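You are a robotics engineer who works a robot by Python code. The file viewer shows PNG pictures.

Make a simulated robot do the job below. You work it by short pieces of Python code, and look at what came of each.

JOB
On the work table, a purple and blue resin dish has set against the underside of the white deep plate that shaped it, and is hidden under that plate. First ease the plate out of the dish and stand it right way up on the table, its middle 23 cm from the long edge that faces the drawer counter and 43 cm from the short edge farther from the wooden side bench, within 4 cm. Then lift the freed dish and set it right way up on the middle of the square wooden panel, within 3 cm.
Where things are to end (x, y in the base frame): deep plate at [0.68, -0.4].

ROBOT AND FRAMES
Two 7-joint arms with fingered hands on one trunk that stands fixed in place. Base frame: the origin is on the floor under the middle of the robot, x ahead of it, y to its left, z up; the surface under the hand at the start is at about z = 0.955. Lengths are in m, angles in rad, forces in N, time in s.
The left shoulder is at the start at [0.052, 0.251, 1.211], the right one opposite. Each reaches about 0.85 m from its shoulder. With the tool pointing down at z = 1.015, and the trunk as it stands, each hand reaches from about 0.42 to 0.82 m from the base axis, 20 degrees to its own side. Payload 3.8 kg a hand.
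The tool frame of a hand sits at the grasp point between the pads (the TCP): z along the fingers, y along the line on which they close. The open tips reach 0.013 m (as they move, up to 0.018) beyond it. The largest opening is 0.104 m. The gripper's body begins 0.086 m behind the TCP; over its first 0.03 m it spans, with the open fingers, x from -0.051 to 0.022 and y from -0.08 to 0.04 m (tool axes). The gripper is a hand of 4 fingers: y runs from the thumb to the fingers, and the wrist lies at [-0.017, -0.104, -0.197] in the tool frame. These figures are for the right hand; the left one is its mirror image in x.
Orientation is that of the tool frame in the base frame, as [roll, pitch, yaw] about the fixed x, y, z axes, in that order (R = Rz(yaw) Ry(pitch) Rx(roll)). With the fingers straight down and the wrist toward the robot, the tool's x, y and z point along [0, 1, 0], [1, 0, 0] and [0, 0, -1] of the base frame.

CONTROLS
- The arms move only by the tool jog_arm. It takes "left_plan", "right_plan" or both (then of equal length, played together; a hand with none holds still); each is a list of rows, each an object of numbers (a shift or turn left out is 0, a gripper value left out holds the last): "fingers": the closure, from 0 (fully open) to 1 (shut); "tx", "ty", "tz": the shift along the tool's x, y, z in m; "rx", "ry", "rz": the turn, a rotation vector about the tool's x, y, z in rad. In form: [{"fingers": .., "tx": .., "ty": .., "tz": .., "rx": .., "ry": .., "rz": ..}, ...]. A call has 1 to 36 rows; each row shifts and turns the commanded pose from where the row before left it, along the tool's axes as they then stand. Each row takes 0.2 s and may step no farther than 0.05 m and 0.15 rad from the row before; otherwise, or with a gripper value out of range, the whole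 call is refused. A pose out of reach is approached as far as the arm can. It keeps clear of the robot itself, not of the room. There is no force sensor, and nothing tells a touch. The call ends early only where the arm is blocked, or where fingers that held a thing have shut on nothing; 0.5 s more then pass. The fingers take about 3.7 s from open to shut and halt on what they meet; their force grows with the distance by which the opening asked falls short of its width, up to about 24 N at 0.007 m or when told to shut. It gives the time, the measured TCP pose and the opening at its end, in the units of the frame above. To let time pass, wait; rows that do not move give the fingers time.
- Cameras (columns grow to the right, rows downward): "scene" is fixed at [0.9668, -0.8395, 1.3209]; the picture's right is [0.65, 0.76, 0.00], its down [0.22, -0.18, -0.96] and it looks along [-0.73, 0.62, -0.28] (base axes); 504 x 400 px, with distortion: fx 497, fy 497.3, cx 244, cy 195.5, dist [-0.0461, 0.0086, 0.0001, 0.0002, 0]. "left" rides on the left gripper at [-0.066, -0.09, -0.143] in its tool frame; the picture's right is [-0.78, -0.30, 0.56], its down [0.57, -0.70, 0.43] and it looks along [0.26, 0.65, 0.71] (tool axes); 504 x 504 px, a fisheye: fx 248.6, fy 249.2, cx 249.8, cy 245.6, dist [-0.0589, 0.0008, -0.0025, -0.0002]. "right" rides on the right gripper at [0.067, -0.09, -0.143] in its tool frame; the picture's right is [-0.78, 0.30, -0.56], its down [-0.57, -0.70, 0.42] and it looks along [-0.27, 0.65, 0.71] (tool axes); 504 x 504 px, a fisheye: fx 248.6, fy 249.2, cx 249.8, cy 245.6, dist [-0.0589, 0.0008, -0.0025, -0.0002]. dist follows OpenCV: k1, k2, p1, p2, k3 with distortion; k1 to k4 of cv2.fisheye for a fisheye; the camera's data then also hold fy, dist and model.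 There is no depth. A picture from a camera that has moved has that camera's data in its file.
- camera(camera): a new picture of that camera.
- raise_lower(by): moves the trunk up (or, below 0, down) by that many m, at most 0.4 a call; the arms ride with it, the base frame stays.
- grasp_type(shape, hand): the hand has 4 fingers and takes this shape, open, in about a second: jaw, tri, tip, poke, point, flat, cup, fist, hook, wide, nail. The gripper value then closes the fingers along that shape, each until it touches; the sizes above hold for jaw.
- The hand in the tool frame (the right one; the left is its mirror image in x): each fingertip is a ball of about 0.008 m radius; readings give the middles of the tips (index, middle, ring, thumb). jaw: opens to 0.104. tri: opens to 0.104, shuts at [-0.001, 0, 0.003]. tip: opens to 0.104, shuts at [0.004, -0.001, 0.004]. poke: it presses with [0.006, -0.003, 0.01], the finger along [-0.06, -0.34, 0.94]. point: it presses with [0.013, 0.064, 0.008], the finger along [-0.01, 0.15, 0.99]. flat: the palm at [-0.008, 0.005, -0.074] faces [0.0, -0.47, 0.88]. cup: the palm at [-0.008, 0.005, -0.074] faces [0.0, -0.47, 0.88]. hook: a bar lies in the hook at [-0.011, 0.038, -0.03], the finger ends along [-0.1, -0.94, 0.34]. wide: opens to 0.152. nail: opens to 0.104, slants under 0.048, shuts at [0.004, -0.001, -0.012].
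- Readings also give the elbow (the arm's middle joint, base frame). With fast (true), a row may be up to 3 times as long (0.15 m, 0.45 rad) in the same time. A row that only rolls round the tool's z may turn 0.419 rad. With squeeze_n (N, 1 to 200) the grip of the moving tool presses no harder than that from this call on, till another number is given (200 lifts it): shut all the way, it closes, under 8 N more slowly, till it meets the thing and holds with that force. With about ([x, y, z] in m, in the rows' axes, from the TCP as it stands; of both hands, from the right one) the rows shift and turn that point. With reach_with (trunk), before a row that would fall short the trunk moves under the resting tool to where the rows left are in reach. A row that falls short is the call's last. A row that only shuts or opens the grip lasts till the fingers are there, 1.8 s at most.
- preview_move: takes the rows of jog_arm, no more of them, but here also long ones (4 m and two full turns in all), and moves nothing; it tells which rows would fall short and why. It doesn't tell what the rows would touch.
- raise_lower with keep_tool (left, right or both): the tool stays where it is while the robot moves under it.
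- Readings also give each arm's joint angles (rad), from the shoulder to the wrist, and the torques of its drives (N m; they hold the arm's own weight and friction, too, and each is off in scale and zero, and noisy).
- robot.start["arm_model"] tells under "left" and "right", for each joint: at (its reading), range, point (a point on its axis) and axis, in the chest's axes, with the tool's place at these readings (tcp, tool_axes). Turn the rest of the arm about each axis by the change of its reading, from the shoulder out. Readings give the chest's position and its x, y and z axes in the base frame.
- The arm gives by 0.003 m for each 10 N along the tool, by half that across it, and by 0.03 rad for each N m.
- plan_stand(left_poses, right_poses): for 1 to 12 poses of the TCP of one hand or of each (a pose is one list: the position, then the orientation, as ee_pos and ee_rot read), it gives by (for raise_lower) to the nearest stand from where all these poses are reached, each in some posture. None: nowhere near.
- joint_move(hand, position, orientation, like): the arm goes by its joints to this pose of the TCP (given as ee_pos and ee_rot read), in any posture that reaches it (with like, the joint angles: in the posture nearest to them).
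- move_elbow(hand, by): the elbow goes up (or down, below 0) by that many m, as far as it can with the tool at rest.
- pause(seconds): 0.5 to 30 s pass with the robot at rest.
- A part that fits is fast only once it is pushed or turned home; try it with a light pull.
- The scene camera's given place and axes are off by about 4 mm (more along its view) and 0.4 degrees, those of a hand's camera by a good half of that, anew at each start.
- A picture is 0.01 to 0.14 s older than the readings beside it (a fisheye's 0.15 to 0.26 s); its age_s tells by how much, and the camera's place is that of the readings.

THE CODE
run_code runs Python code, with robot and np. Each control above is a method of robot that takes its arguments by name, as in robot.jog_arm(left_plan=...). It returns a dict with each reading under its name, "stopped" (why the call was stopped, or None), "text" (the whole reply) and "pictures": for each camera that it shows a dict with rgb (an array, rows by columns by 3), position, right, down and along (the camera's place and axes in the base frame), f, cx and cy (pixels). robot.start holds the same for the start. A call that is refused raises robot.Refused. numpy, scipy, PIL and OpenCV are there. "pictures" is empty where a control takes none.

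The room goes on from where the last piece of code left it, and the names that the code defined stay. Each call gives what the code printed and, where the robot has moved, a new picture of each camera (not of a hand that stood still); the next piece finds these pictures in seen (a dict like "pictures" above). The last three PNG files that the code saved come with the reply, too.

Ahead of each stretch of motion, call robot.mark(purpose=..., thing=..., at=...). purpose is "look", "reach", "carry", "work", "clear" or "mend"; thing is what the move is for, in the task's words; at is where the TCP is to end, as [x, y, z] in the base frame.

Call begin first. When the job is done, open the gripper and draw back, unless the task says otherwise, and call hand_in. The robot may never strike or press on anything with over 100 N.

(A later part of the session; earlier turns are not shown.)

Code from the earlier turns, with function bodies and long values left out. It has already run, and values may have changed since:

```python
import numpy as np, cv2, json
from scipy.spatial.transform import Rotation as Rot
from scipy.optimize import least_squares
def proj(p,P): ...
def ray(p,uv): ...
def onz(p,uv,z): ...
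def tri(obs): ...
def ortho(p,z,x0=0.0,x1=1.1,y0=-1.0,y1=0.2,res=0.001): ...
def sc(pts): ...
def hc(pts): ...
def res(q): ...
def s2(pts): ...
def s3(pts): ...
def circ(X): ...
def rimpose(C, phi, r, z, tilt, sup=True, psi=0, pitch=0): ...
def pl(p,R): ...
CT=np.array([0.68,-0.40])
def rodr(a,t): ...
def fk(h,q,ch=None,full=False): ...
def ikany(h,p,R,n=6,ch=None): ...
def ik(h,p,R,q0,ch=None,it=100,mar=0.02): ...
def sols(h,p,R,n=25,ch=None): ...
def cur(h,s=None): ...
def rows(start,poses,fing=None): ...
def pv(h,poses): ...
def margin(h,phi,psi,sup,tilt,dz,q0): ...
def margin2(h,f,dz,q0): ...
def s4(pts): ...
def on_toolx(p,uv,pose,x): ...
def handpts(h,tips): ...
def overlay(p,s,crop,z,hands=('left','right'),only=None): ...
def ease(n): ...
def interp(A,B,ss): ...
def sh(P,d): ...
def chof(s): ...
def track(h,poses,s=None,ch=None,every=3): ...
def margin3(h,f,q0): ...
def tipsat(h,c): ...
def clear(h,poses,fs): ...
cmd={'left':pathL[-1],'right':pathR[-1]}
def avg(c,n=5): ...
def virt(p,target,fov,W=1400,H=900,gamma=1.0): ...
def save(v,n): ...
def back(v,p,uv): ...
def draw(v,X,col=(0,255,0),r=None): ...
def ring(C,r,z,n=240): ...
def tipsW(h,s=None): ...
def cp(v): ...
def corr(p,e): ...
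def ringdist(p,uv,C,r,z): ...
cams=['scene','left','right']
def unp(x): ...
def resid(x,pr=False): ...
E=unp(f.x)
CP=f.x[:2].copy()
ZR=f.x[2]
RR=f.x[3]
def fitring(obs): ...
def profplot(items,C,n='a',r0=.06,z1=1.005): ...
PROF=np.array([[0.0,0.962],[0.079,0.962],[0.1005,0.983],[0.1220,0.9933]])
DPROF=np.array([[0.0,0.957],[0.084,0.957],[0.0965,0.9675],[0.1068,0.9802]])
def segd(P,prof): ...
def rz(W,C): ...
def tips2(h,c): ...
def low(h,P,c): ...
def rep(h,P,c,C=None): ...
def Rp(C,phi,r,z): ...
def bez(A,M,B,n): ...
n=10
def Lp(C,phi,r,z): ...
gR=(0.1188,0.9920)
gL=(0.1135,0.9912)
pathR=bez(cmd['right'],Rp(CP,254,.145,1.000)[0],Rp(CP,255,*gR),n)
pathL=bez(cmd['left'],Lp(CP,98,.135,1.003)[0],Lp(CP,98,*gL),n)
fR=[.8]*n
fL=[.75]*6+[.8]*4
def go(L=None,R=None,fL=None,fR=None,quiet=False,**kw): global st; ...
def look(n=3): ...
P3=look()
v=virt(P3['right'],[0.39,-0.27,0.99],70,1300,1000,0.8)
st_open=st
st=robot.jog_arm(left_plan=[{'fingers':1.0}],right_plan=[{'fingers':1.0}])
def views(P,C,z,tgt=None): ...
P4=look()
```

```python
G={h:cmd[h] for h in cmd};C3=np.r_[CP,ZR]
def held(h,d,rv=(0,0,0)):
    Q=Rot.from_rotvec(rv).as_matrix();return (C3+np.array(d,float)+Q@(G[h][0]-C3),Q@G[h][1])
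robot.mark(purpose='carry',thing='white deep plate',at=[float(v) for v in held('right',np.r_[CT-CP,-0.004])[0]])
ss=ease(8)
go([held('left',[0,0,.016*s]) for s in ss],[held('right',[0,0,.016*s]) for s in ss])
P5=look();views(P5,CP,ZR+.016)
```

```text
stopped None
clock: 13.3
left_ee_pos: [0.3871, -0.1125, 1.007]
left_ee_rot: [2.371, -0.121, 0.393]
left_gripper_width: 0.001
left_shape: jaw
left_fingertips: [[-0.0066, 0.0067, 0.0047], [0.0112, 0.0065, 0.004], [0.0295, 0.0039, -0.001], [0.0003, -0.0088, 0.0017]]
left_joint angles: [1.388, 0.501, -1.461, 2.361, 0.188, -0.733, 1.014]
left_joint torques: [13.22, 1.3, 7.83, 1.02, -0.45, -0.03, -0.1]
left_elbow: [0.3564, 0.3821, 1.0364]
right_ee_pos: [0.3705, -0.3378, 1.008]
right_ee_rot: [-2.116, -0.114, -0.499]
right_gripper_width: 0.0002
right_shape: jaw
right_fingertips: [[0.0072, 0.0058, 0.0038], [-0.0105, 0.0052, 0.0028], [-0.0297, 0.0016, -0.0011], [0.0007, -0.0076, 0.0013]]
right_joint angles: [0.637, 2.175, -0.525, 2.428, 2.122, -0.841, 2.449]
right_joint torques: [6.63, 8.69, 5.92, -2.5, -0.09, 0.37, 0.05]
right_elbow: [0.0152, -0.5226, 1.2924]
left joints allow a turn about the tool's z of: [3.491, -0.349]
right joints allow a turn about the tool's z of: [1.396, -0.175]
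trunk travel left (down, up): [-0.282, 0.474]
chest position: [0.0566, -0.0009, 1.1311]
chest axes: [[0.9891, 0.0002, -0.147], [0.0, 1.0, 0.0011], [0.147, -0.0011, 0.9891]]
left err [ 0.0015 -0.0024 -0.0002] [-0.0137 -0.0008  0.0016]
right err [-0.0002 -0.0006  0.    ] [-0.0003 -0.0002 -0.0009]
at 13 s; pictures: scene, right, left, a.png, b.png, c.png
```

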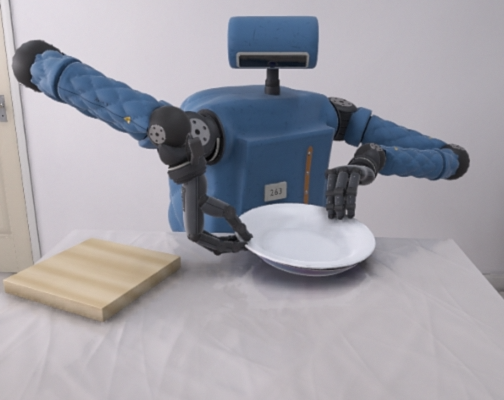

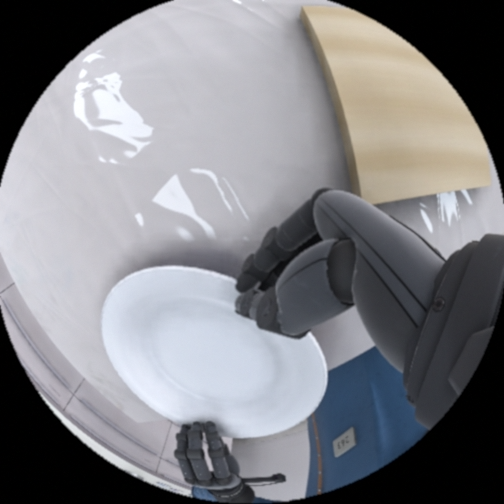

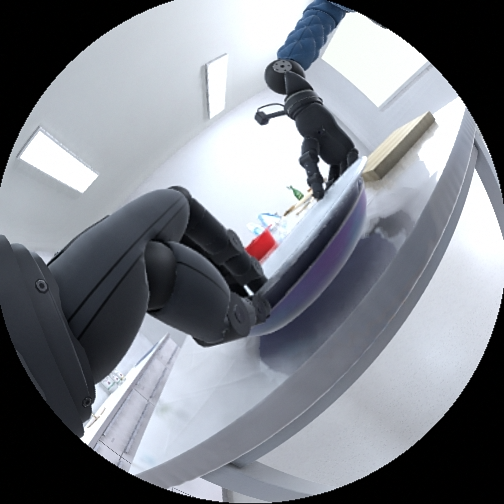

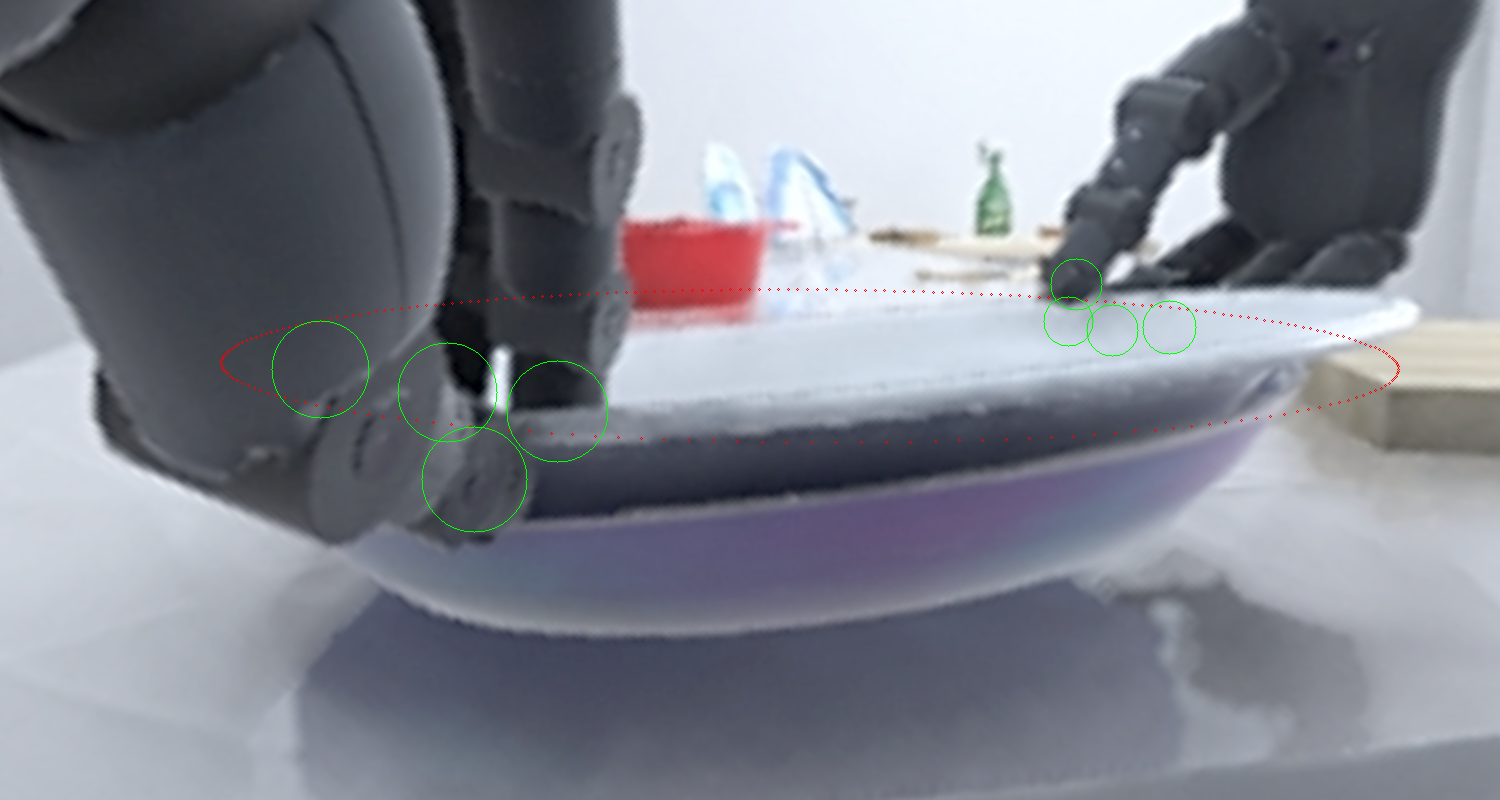

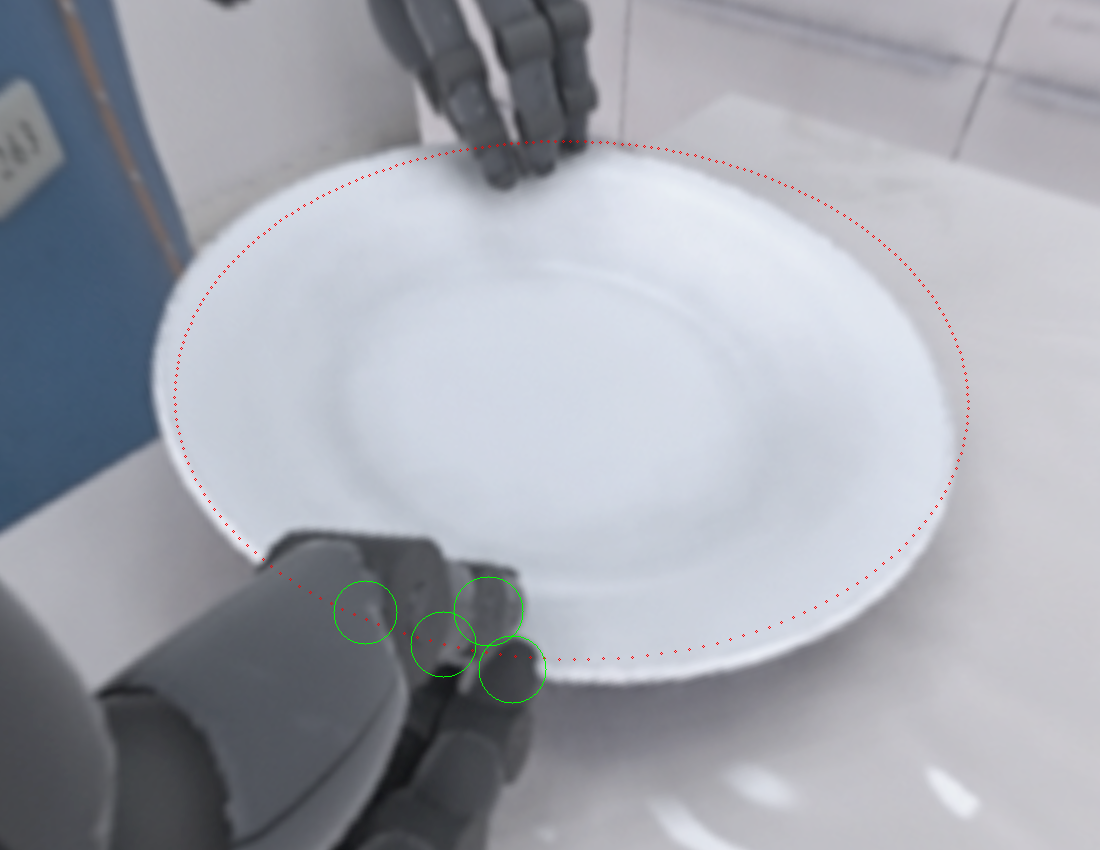

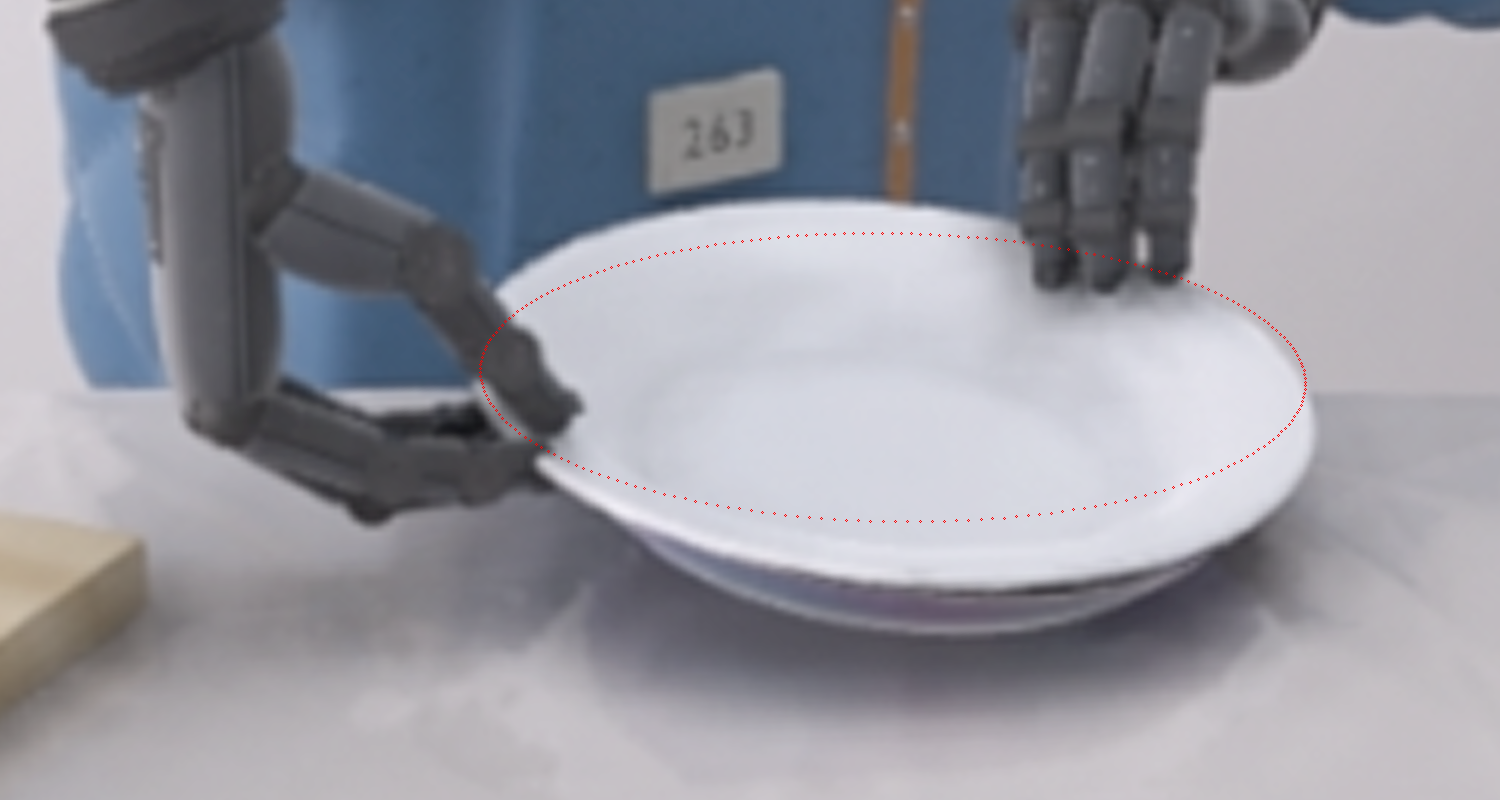

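```python
def ring3(c,rv,r,dz=0,n=240):
    return c+Rot.from_rotvec([rv[0],rv[1],0]).apply(ring([0,0],r,dz,n))
def toloc(p,c,rv):
    Q=Rot.from_rotvec([rv[0],rv[1],0]).inv();q=dict(p);q['position']=Q.apply(p['position']-c)
    for k in ('right','down','along'):q[k]=Q.apply(p[k])
    return q
def fit3(obs,x0):
    g=least_squares(lambda x:np.concatenate([ringdist(toloc(p,x[:3],x[3:]),uv,[0,0],r,dz)-t for p,uv,r,dz,t in obs]),x0,x_scale=.01,loss='soft_l1',f_scale=.001);print(g.x,'tilt',np.degrees(g.x[3:]),(g.fun*1000).round(1));return g.x
z=ZR+.016
v5L=virt(P5['left'],[CP[0],CP[1]+.02,z-.013],65,1500,800,0.7);v5R=virt(P5['right'],[CP[0]-.01,CP[1]-.05,z],70,1100,850,0.8);v5S=virt(P5['scene'],[0.38,-0.26,1.0],28,1500,800,0.8)
xp=fit3([(v5R,[(151,380),(175,285),(260,195),(400,147),(640,150),(780,208),(890,295),(945,390),(953,460),(910,570),(780,655),(620,685),(220,525),(170,455)],RR,0,.0033),
(v5S,[(520,270),(620,222),(800,198),(1000,213),(1240,305),(1300,375),(1316,430),(1280,505),(1150,570),(980,591),(800,575),(650,530)],RR,0,.0033),
(v5L,[(700,323),(1250,287),(1350,288),(1421,315)],RR,0,.0033)],np.r_[CP,z,0,0])
xd=fit3([(v5L,[(560,525),(700,515),(850,498),(1000,474),(1150,447),(1255,420)],.1085,.0255,0),(v5L,[(450,618),(550,633),(700,636),(850,622),(1000,596),(1100,567)],.087,.001,0),(v5S,[(720,585),(800,615),(900,632),(1000,633),(1100,617),(1170,587)],.087,.001,0)],np.r_[CP,.965,0,0.1])
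Q=Rot.from_rotvec([xp[3],xp[4],0]);print('dish base in plate frame',Q.inv().apply(xd[:3]-xp[:3]),'was',.955-ZR)
for P,c,rv,nm in ((P3,C3,(0,0),'a'),(P5,xp[:3],xp[3:],'b')):
    v=virt(P['left'],c+[0,0,-.015],62,1700,650,0.6)
    draw(v,ring3(c,rv,RR),(255,0,0));draw(v,ring3(c,rv,.1085,.9805-ZR),(0,255,0));draw(v,ring3(c,rv,.087,.956-ZR),(0,255,255));save(v,nm)
save(virt(P5['left'],tipsW('left')[3],25,1000,800,0.55),'c')
```

```text
[ 0.4017 -0.2219  1.0051  0.0188  0.1217] tilt [1.08   6.9718] [ 0.7 -0.3 -0.2 -1.8  0.6 -0.6 -0.4 -0.2 -0.2  0.4 -0.   0.3 -0.2  0.7  0.3  0.3 -0.2  0.9  1.7  0.2  0.7  0.7  0.5  0.3  0.1 -0.5  1.8  0.2 -0.5  0.6]
[ 0.405  -0.2158  0.9645  0.007   0.1079] tilt [0.4017 6.1832] [ 0.8  0.3 -0.2 -0.9 -0.7  0.6 -0.3 -0.1  0.1 -0.1 -0.   0.4  0.3  0.3 -0.3 -0.6 -0.2  1.1]
dish base in plate frame [ 0.0082  0.0053 -0.04  ] was -0.037802298326340744
at 13 s; pictures: a.png, b.png, c.png
```

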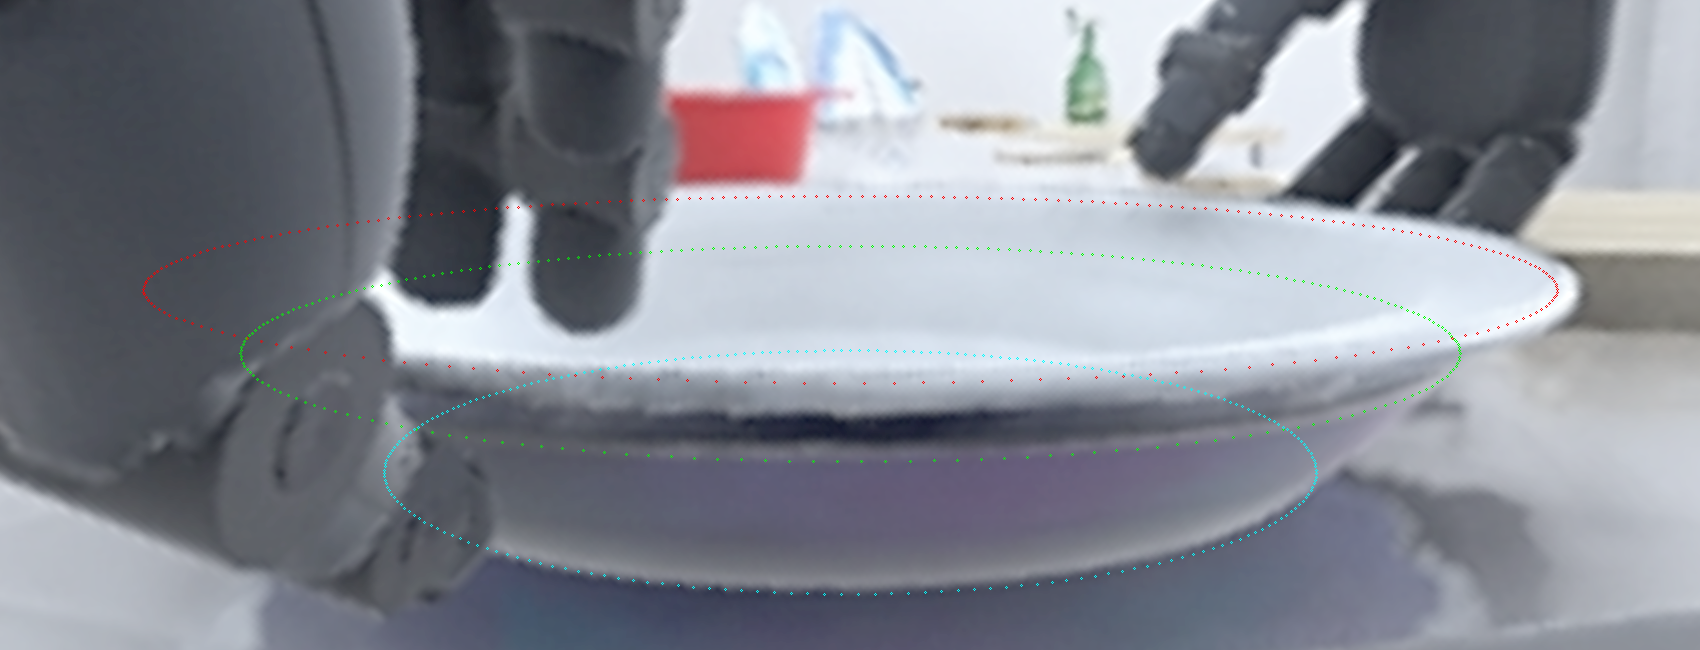

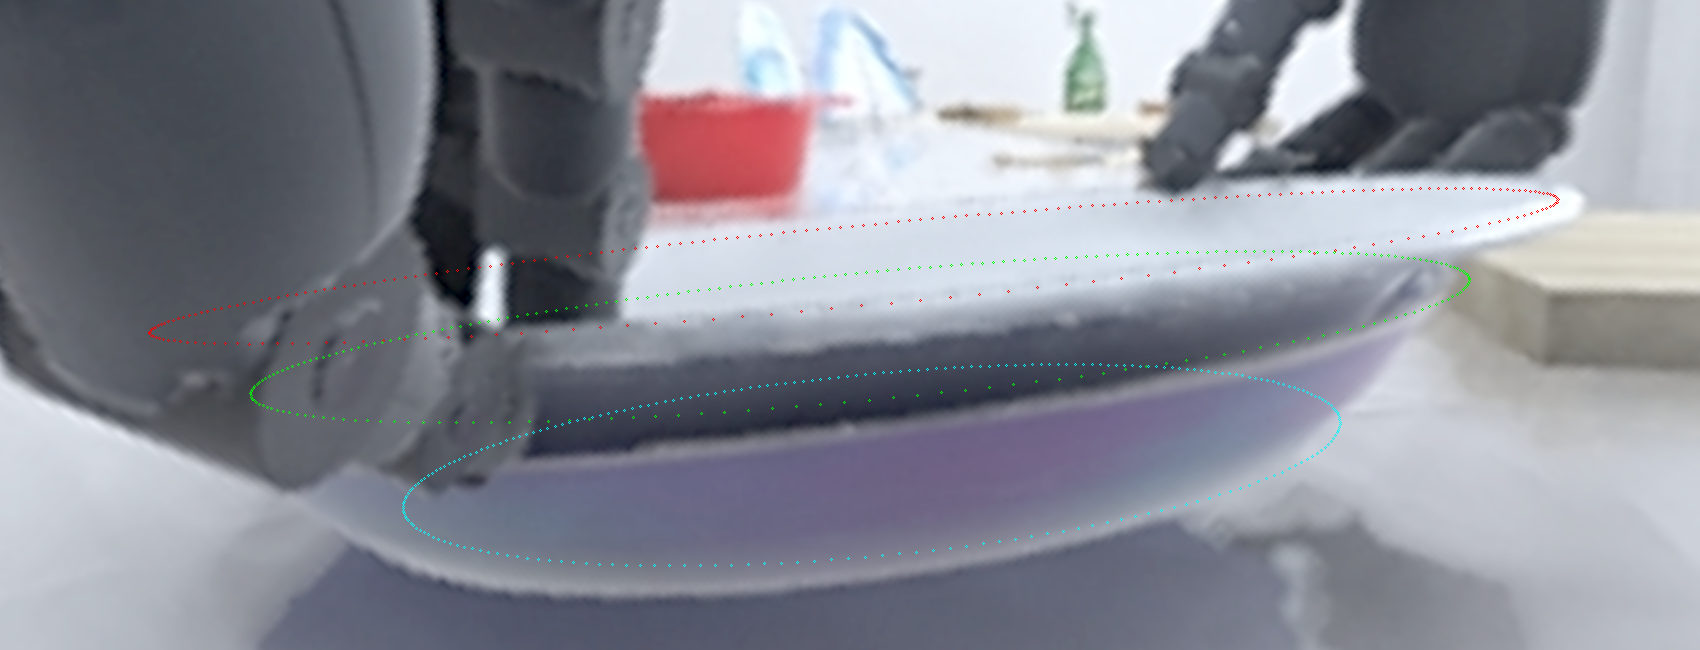

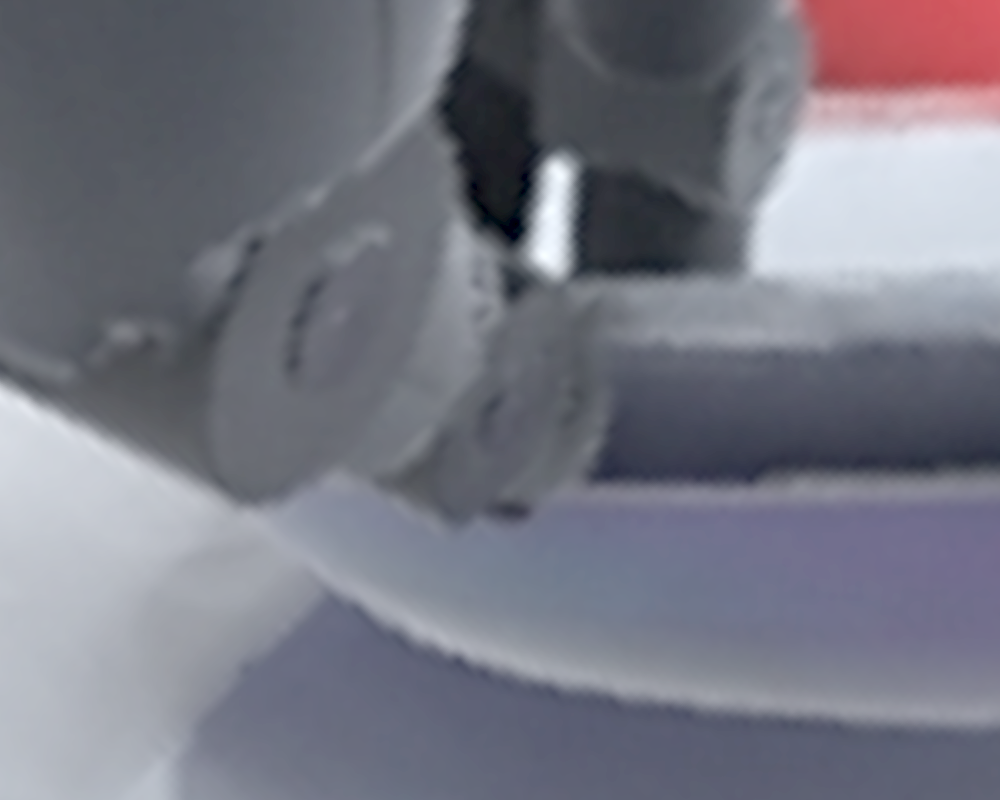

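```python
Qd=Rot.from_rotvec([xd[3],xd[4],0])
for h in cmd:
    W=Qd.inv().apply(tipsW(h)-xd[:3])+[0,0,.955];q=rz(W,np.zeros(2));print(h,'in dish frame',q.T,(segd(q,DPROF)-.01)*1000)
    W=Q.inv().apply(tipsW(h)-xp[:3])+[0,0,ZR];q=rz(W,np.zeros(2));print(h,'in plate frame',q.T,(segd(q,PROF)-.0107)*1000)
ims=[];ims2=[]
for P,c,rv in ((P3,np.r_[CP,.955],(0,0)),(P4,np.r_[CP,.955],(0,0)),(P5,xd[:3],xd[3:])):
    v=virt(P['left'],[*CP,.97],58,1500,480,0.6)
    draw(v,ring3(c,rv,.1085,.0255,120),(0,255,0));draw(v,ring3(c,rv,.087,.001,120),(0,255,255));ims.append(v['rgb'])
    v=virt(P['scene'],[CP[0]+.05,CP[1]-.055,.958],19,1400,450,0.8)
    draw(v,ring3(c,rv,.1085,.0255,120),(0,255,0));draw(v,ring3(c,rv,.087,.001,120),(0,255,255));draw(v,ring3(c,rv,.1085,.0255,120)*[1,1,-1]+[0,0,1.91],(255,255,0));ims2.append(v['rgb'])
save(np.vstack(ims),'a');save(np.vstack(ims2),'b')
p=corr(avg('left',8),E['left']);save(virt(p,[CP[0]-.1,CP[1]-.02,0.995],22,1200,900,0.8),'c')
for s in (st_open,st): print(s['left_joint torques'],s['right_joint torques'])
```

```text
left in dish frame [[0.097  0.1014 0.1129 0.111 ]
 [0.9948 0.999  1.0044 0.9872]] [ 7.5955  9.5298 14.9536 -1.7899]
left in plate frame [[0.1009 0.1068 0.1192 0.1153]
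 [0.9912 0.9955 1.001  0.9835]] [-3.4998 -2.1515 -2.5556 -4.7152]
right in dish frame [[0.1292 0.1264 0.1271 0.123 ]
 [0.9901 0.9874 0.9883 1.0014]] [14.4576 10.8285 11.8486 16.6867]
right in plate frame [[0.1219 0.1183 0.1183 0.1152]
 [0.989  0.986  0.9865 1.0001]] [-6.8663 -5.6662 -6.1407 -1.6245]
[12.36, -1.26, 8.23, 1.55, -0.73, 0.58, 0.02] [5.89, 7.98, 5.33, -1.22, 0.13, 0.36, -0.09]
[13.22, 1.3, 7.83, 1.02, -0.45, -0.03, -0.1] [6.63, 8.69, 5.92, -2.5, -0.09, 0.37, 0.05]
at 13 s; pictures: a.png, b.png, c.png
```

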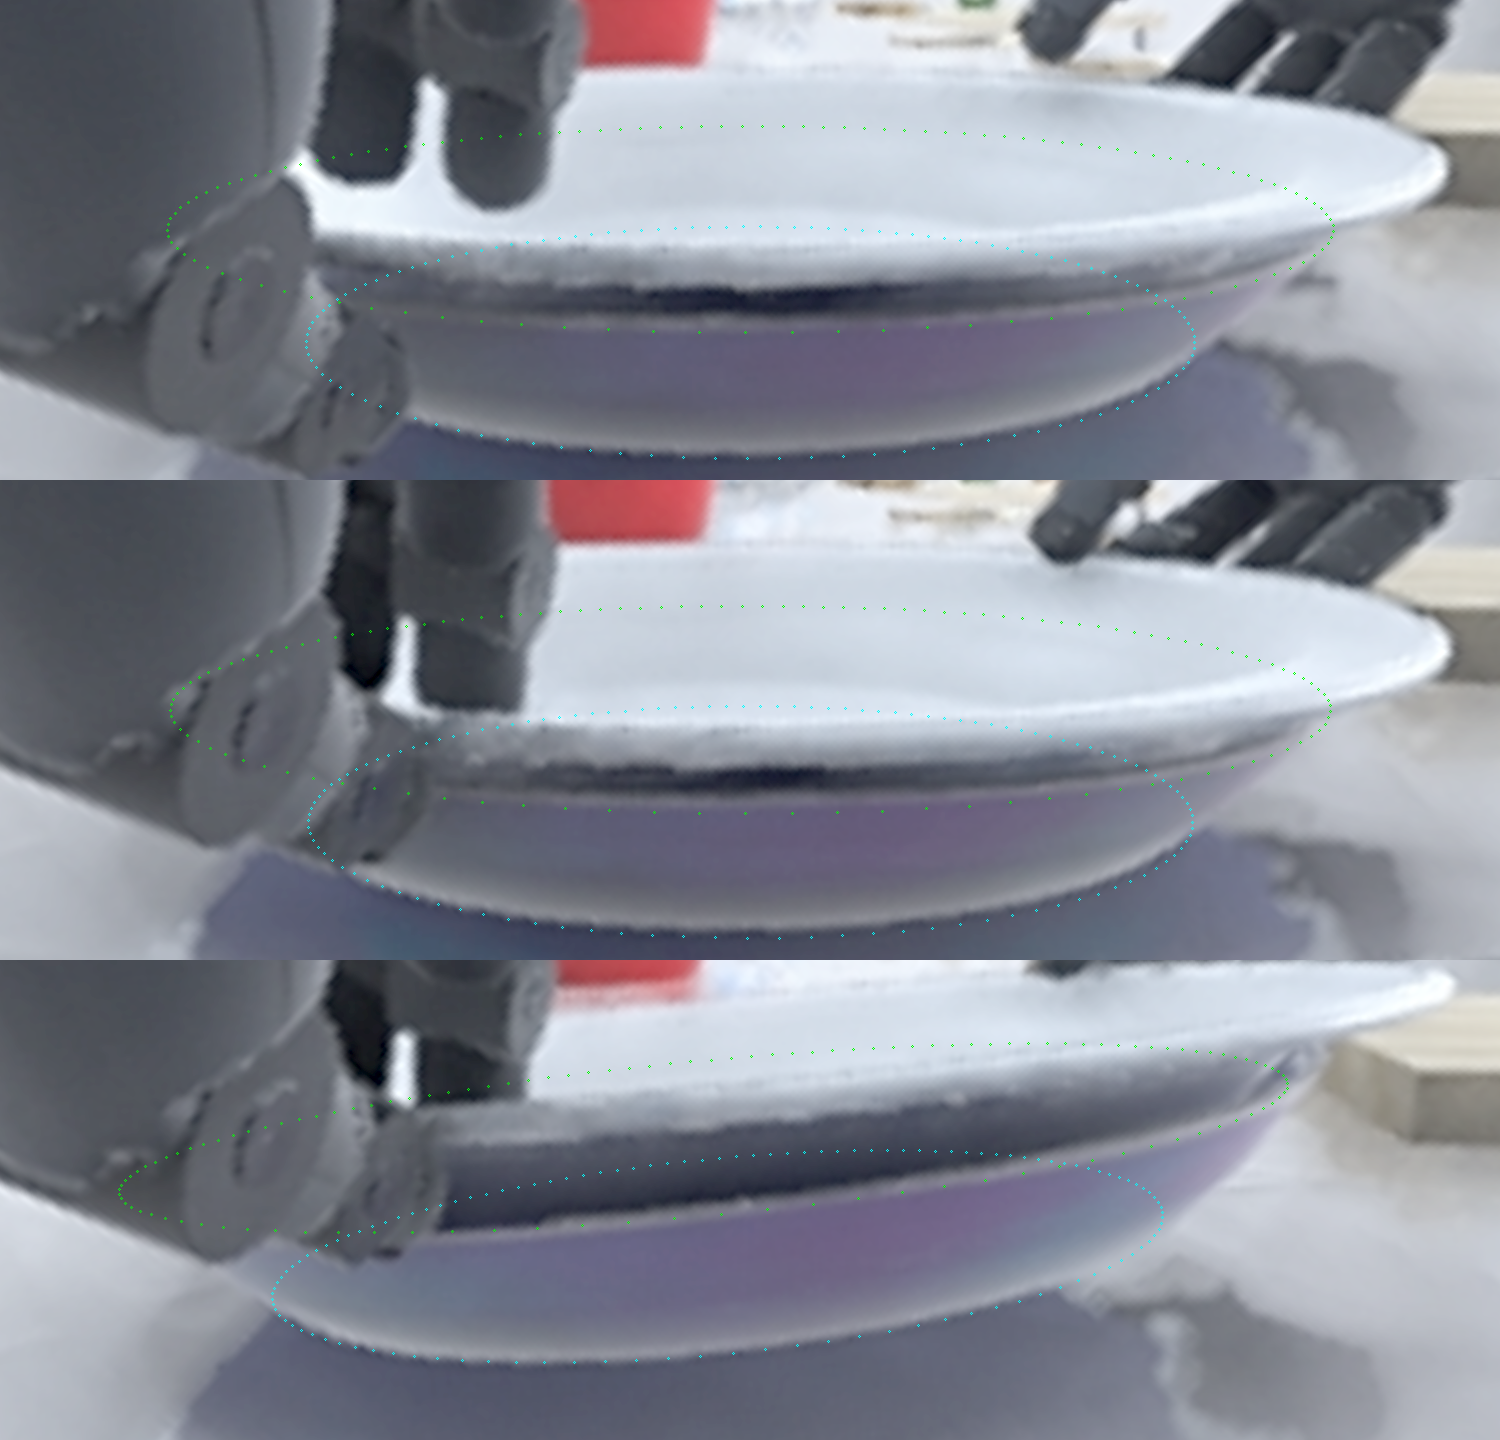

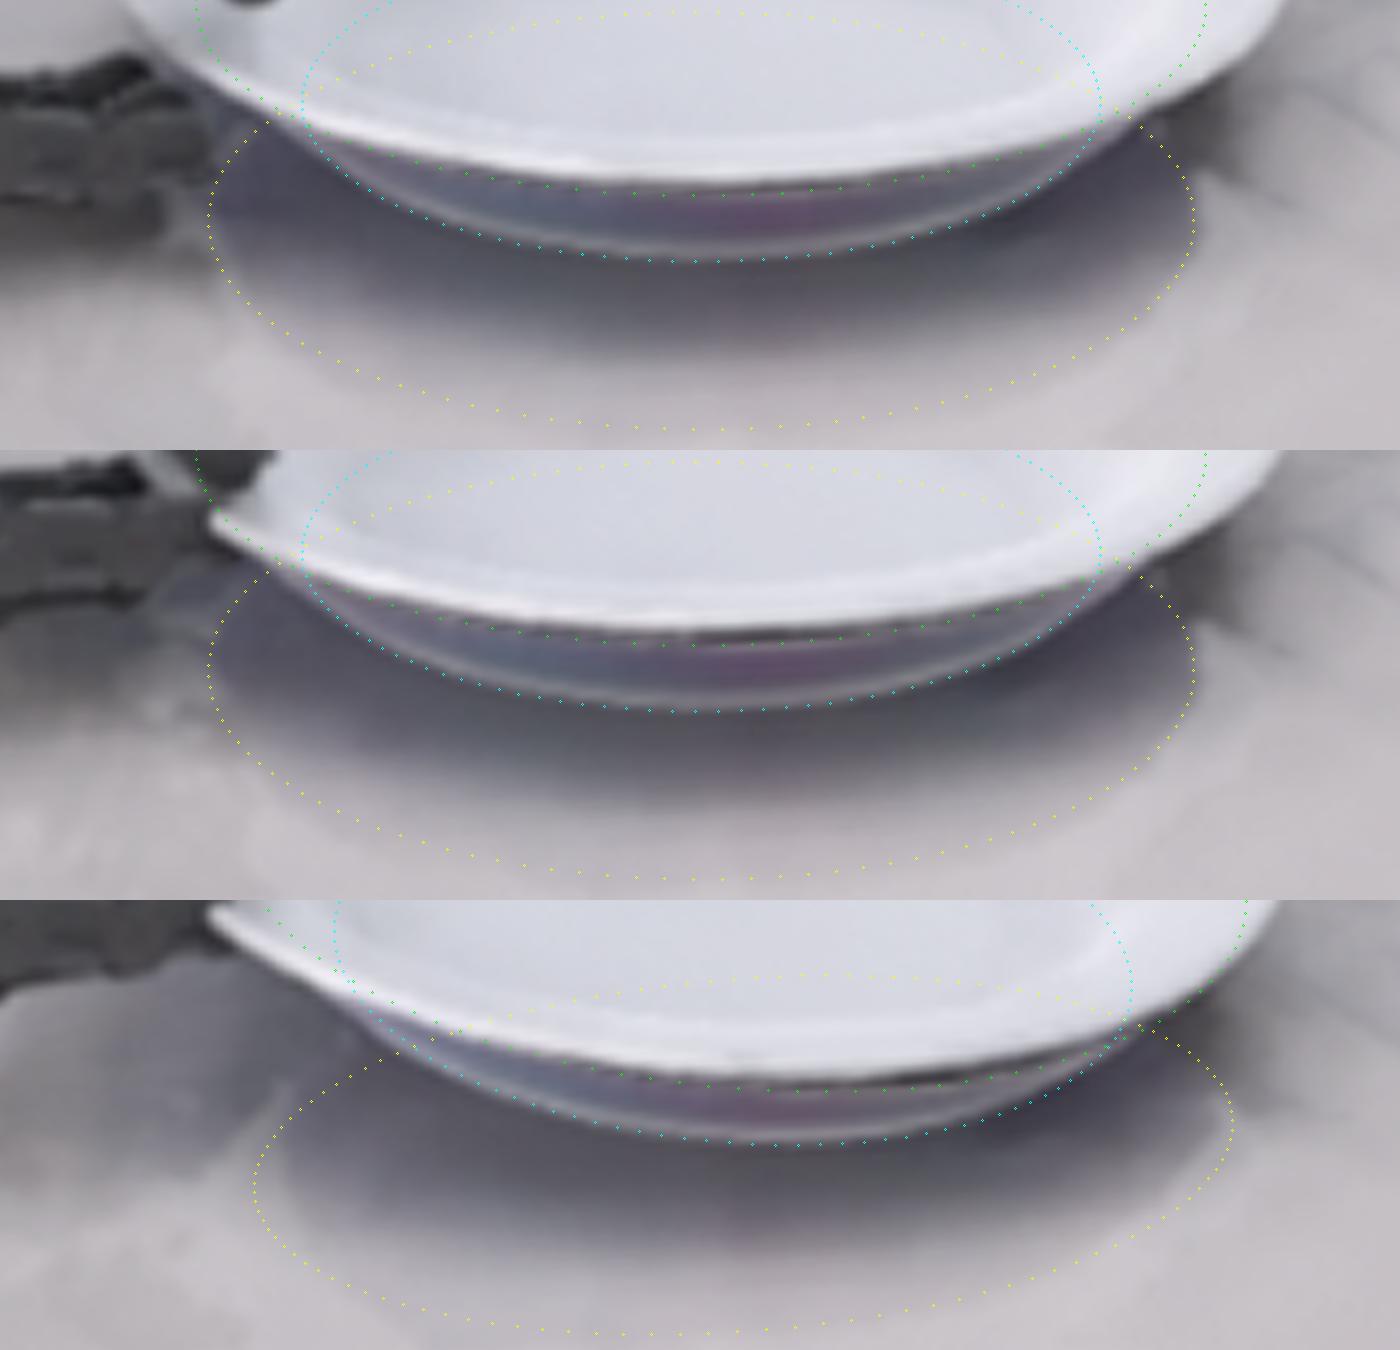

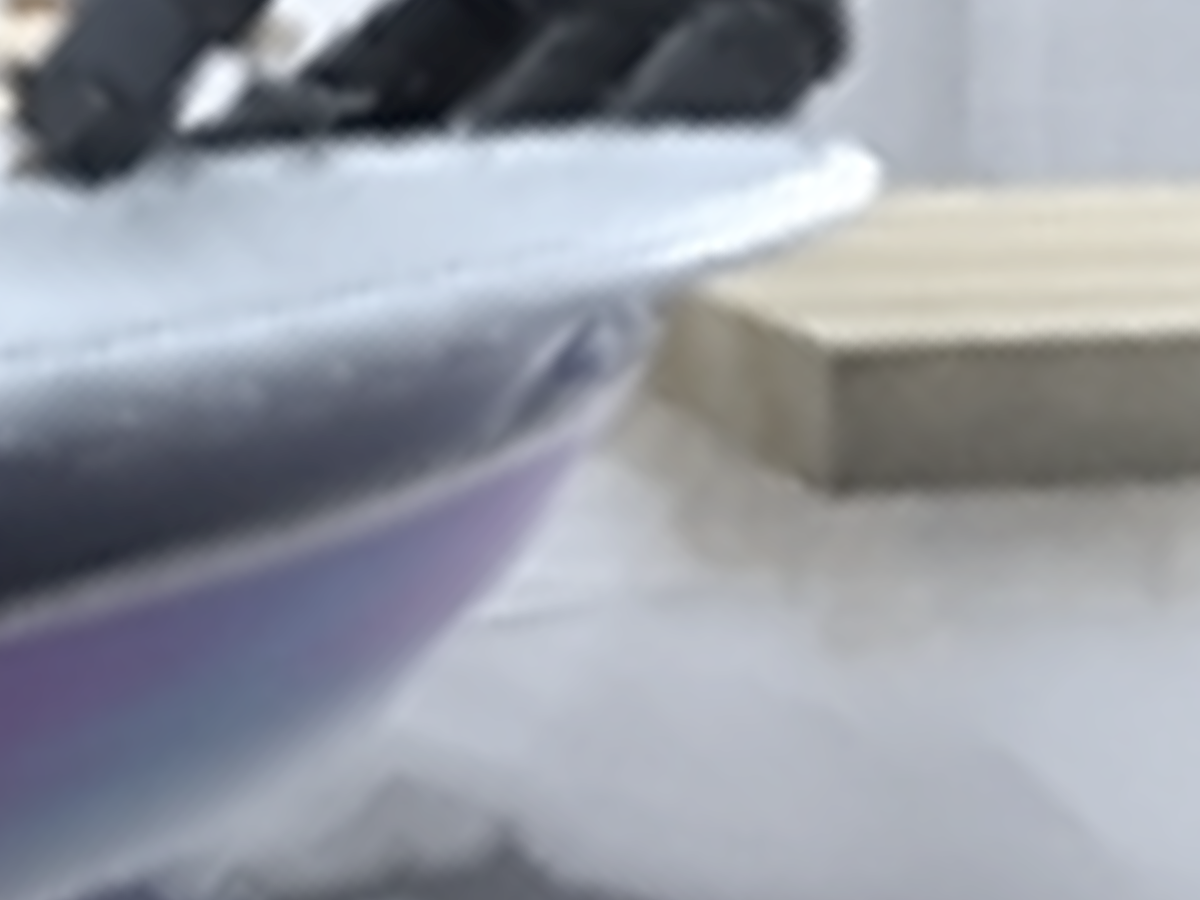

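```python
cL=tipsW('left')[[0,3]].mean(0)-[0,0,.016];cR=tipsW('right')[[0,3]].mean(0)-[0,0,.016]
ax=(cL-cR)/np.linalg.norm(cL-cR);print(cL,cR,ax)
def hold(h,d,tw=0,yaw=0):
    T=Rot.from_rotvec(-ax*np.radians(tw)).as_matrix();p=cL+T@(G[h][0]-cL);R=T@G[h][1]
    Y=Rot.from_rotvec([0,0,np.radians(yaw)]).as_matrix()
    return (C3+np.array(d,float)+Y@(p-C3),Y@R)
for h in cmd:
    for tw in (4,8,12,16,20):
        P=hold(h,[0,0,.022],tw);q,e=ik(h,*P,st[h+'_joint angles'],chof(st));c,r=handpts(h,st[h+'_fingertips'])
        print(h,tw,q.round(2),round(e,4),((P[0]+c@P[1].T)[:,2]-r).min().round(3),(P[0]+c@P[1].T)[-1].round(3),getattr(robot,'preview_move')(**{h+'_plan':rows(cmd[h],[P])})['text'].split('\n')[0][:130])
```

```text
[ 0.3851 -0.1149  0.9876] [ 0.3753 -0.3374  0.9919] [ 0.0442  0.9988 -0.0192]
left 4 [ 1.4   0.5  -1.47  2.37  0.15 -0.74  0.98] 0.0 0.998 [0.249 0.021 1.038] every row is in reach
left 8 [ 1.38  0.5  -1.48  2.38  0.08 -0.75  0.96] 0.0 0.998 [0.248 0.021 1.028] every row is in reach
left 12 [ 1.35  0.5  -1.49  2.39  0.   -0.75  0.93] 0.0 0.996 [0.246 0.021 1.018] every row is in reach
left 16 [ 1.33  0.5  -1.5   2.39 -0.07 -0.75  0.9 ] 0.0002 0.986 [0.246 0.021 1.008] every row is in reach
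left 20 [ 1.31  0.5  -1.51  2.39 -0.15 -0.75  0.87] 0.0 0.976 [0.246 0.02  0.998] every row is in reach
right 4 [ 0.68  2.19 -0.58  2.45  2.09 -0.78  2.43] 0.0 0.998 [ 0.366 -0.43   1.18 ] every row is in reach
right 8 [ 0.73  2.21 -0.65  2.49  2.03 -0.69  2.43] 0.0 0.996 [ 0.354 -0.43   1.179] every row is in reach
right 12 [ 0.79  2.19 -0.73  2.49  1.98 -0.65  2.41] 0.0064 0.992 [ 0.343 -0.429  1.177] every row is in reach
right 16 [ 0.84  2.19 -0.8   2.49  1.96 -0.6   2.36] 0.0136 0.989 [ 0.332 -0.429  1.175] right hand would fall short: row 1 (row 1: joint 4 at its end (1 is at the shoulder); short by 0.002 m and 0.105 rad; the last pos
right 20 [ 0.88  2.18 -0.88  2.49  1.93 -0.54  2.3 ] 0.0201 0.986 [ 0.321 -0.428  1.172] right hand would fall short: row 1 (row 1: joint 4 at its end (1 is at the shoulder); short by 0.002 m and 0.175 rad; the last pos
at 13 s; pictures: scene
```

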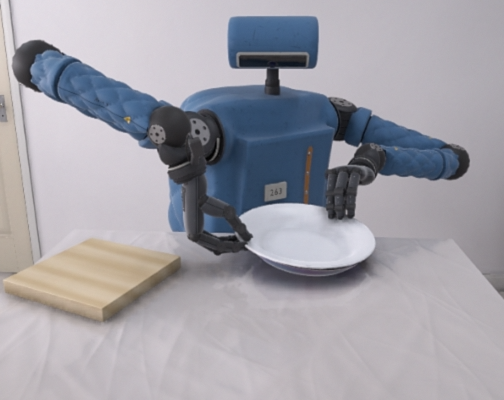

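```python
ss=ease(9)
go([hold('left',[0,0,.016+.005*s],14*s) for s in ss],[hold('right',[0,0,.016+.005*s],7*s) for s in ss])
P6=look();views(P6,CP,ZR+.021)
```

```text
stopped None
clock: 15.5
left_ee_pos: [0.386, -0.1122, 1.0116]
left_ee_rot: [2.266, -0.342, 0.425]
left_gripper_width: 0.0004
left_shape: jaw
left_fingertips: [[-0.0066, 0.0067, 0.0047], [0.0109, 0.0065, 0.0033], [0.0308, 0.0008, -0.0019], [0.0003, -0.0088, 0.0017]]
left_joint angles: [1.316, 0.494, -1.48, 2.398, -0.047, -0.761, 0.906]
left_joint torques: [12.94, 0.85, 7.91, 0.87, -0.63, 0.22, -0.12]
left_elbow: [0.3522, 0.376, 1.0183]
right_ee_pos: [0.3712, -0.3366, 1.0137]
right_ee_rot: [-2.067, -0.225, -0.502]
right_gripper_width: 0.0001
right_shape: jaw
right_fingertips: [[0.0072, 0.0058, 0.0038], [-0.0105, 0.0052, 0.0028], [-0.0297, 0.0016, -0.0011], [0.0007, -0.0076, 0.0013]]
right_joint angles: [0.719, 2.218, -0.628, 2.494, 2.049, -0.71, 2.435]
right_joint torques: [4.75, 7.47, 5.96, -2.33, 0.04, 0.73, 0.0]
right_elbow: [-0.0032, -0.5195, 1.2948]
left joints allow a turn about the tool's z of: [3.142, 0.0]
right joints allow a turn about the tool's z of: [1.396, 0.0]
trunk travel left (down, up): [-0.282, 0.474]
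chest position: [0.0564, -0.0008, 1.1312]
chest axes: [[0.9892, 0.0002, -0.1468], [0.0, 1.0, 0.0011], [0.1468, -0.0011, 0.9892]]
left err [ 0.0013 -0.0022 -0.0006] [-0.0094 -0.0001  0.0018]
right err [0.0005 0.0006 0.0013] [-0.0058  0.0013  0.0017]
at 15 s; pictures: scene, right, left, a.png, b.png, c.png
```

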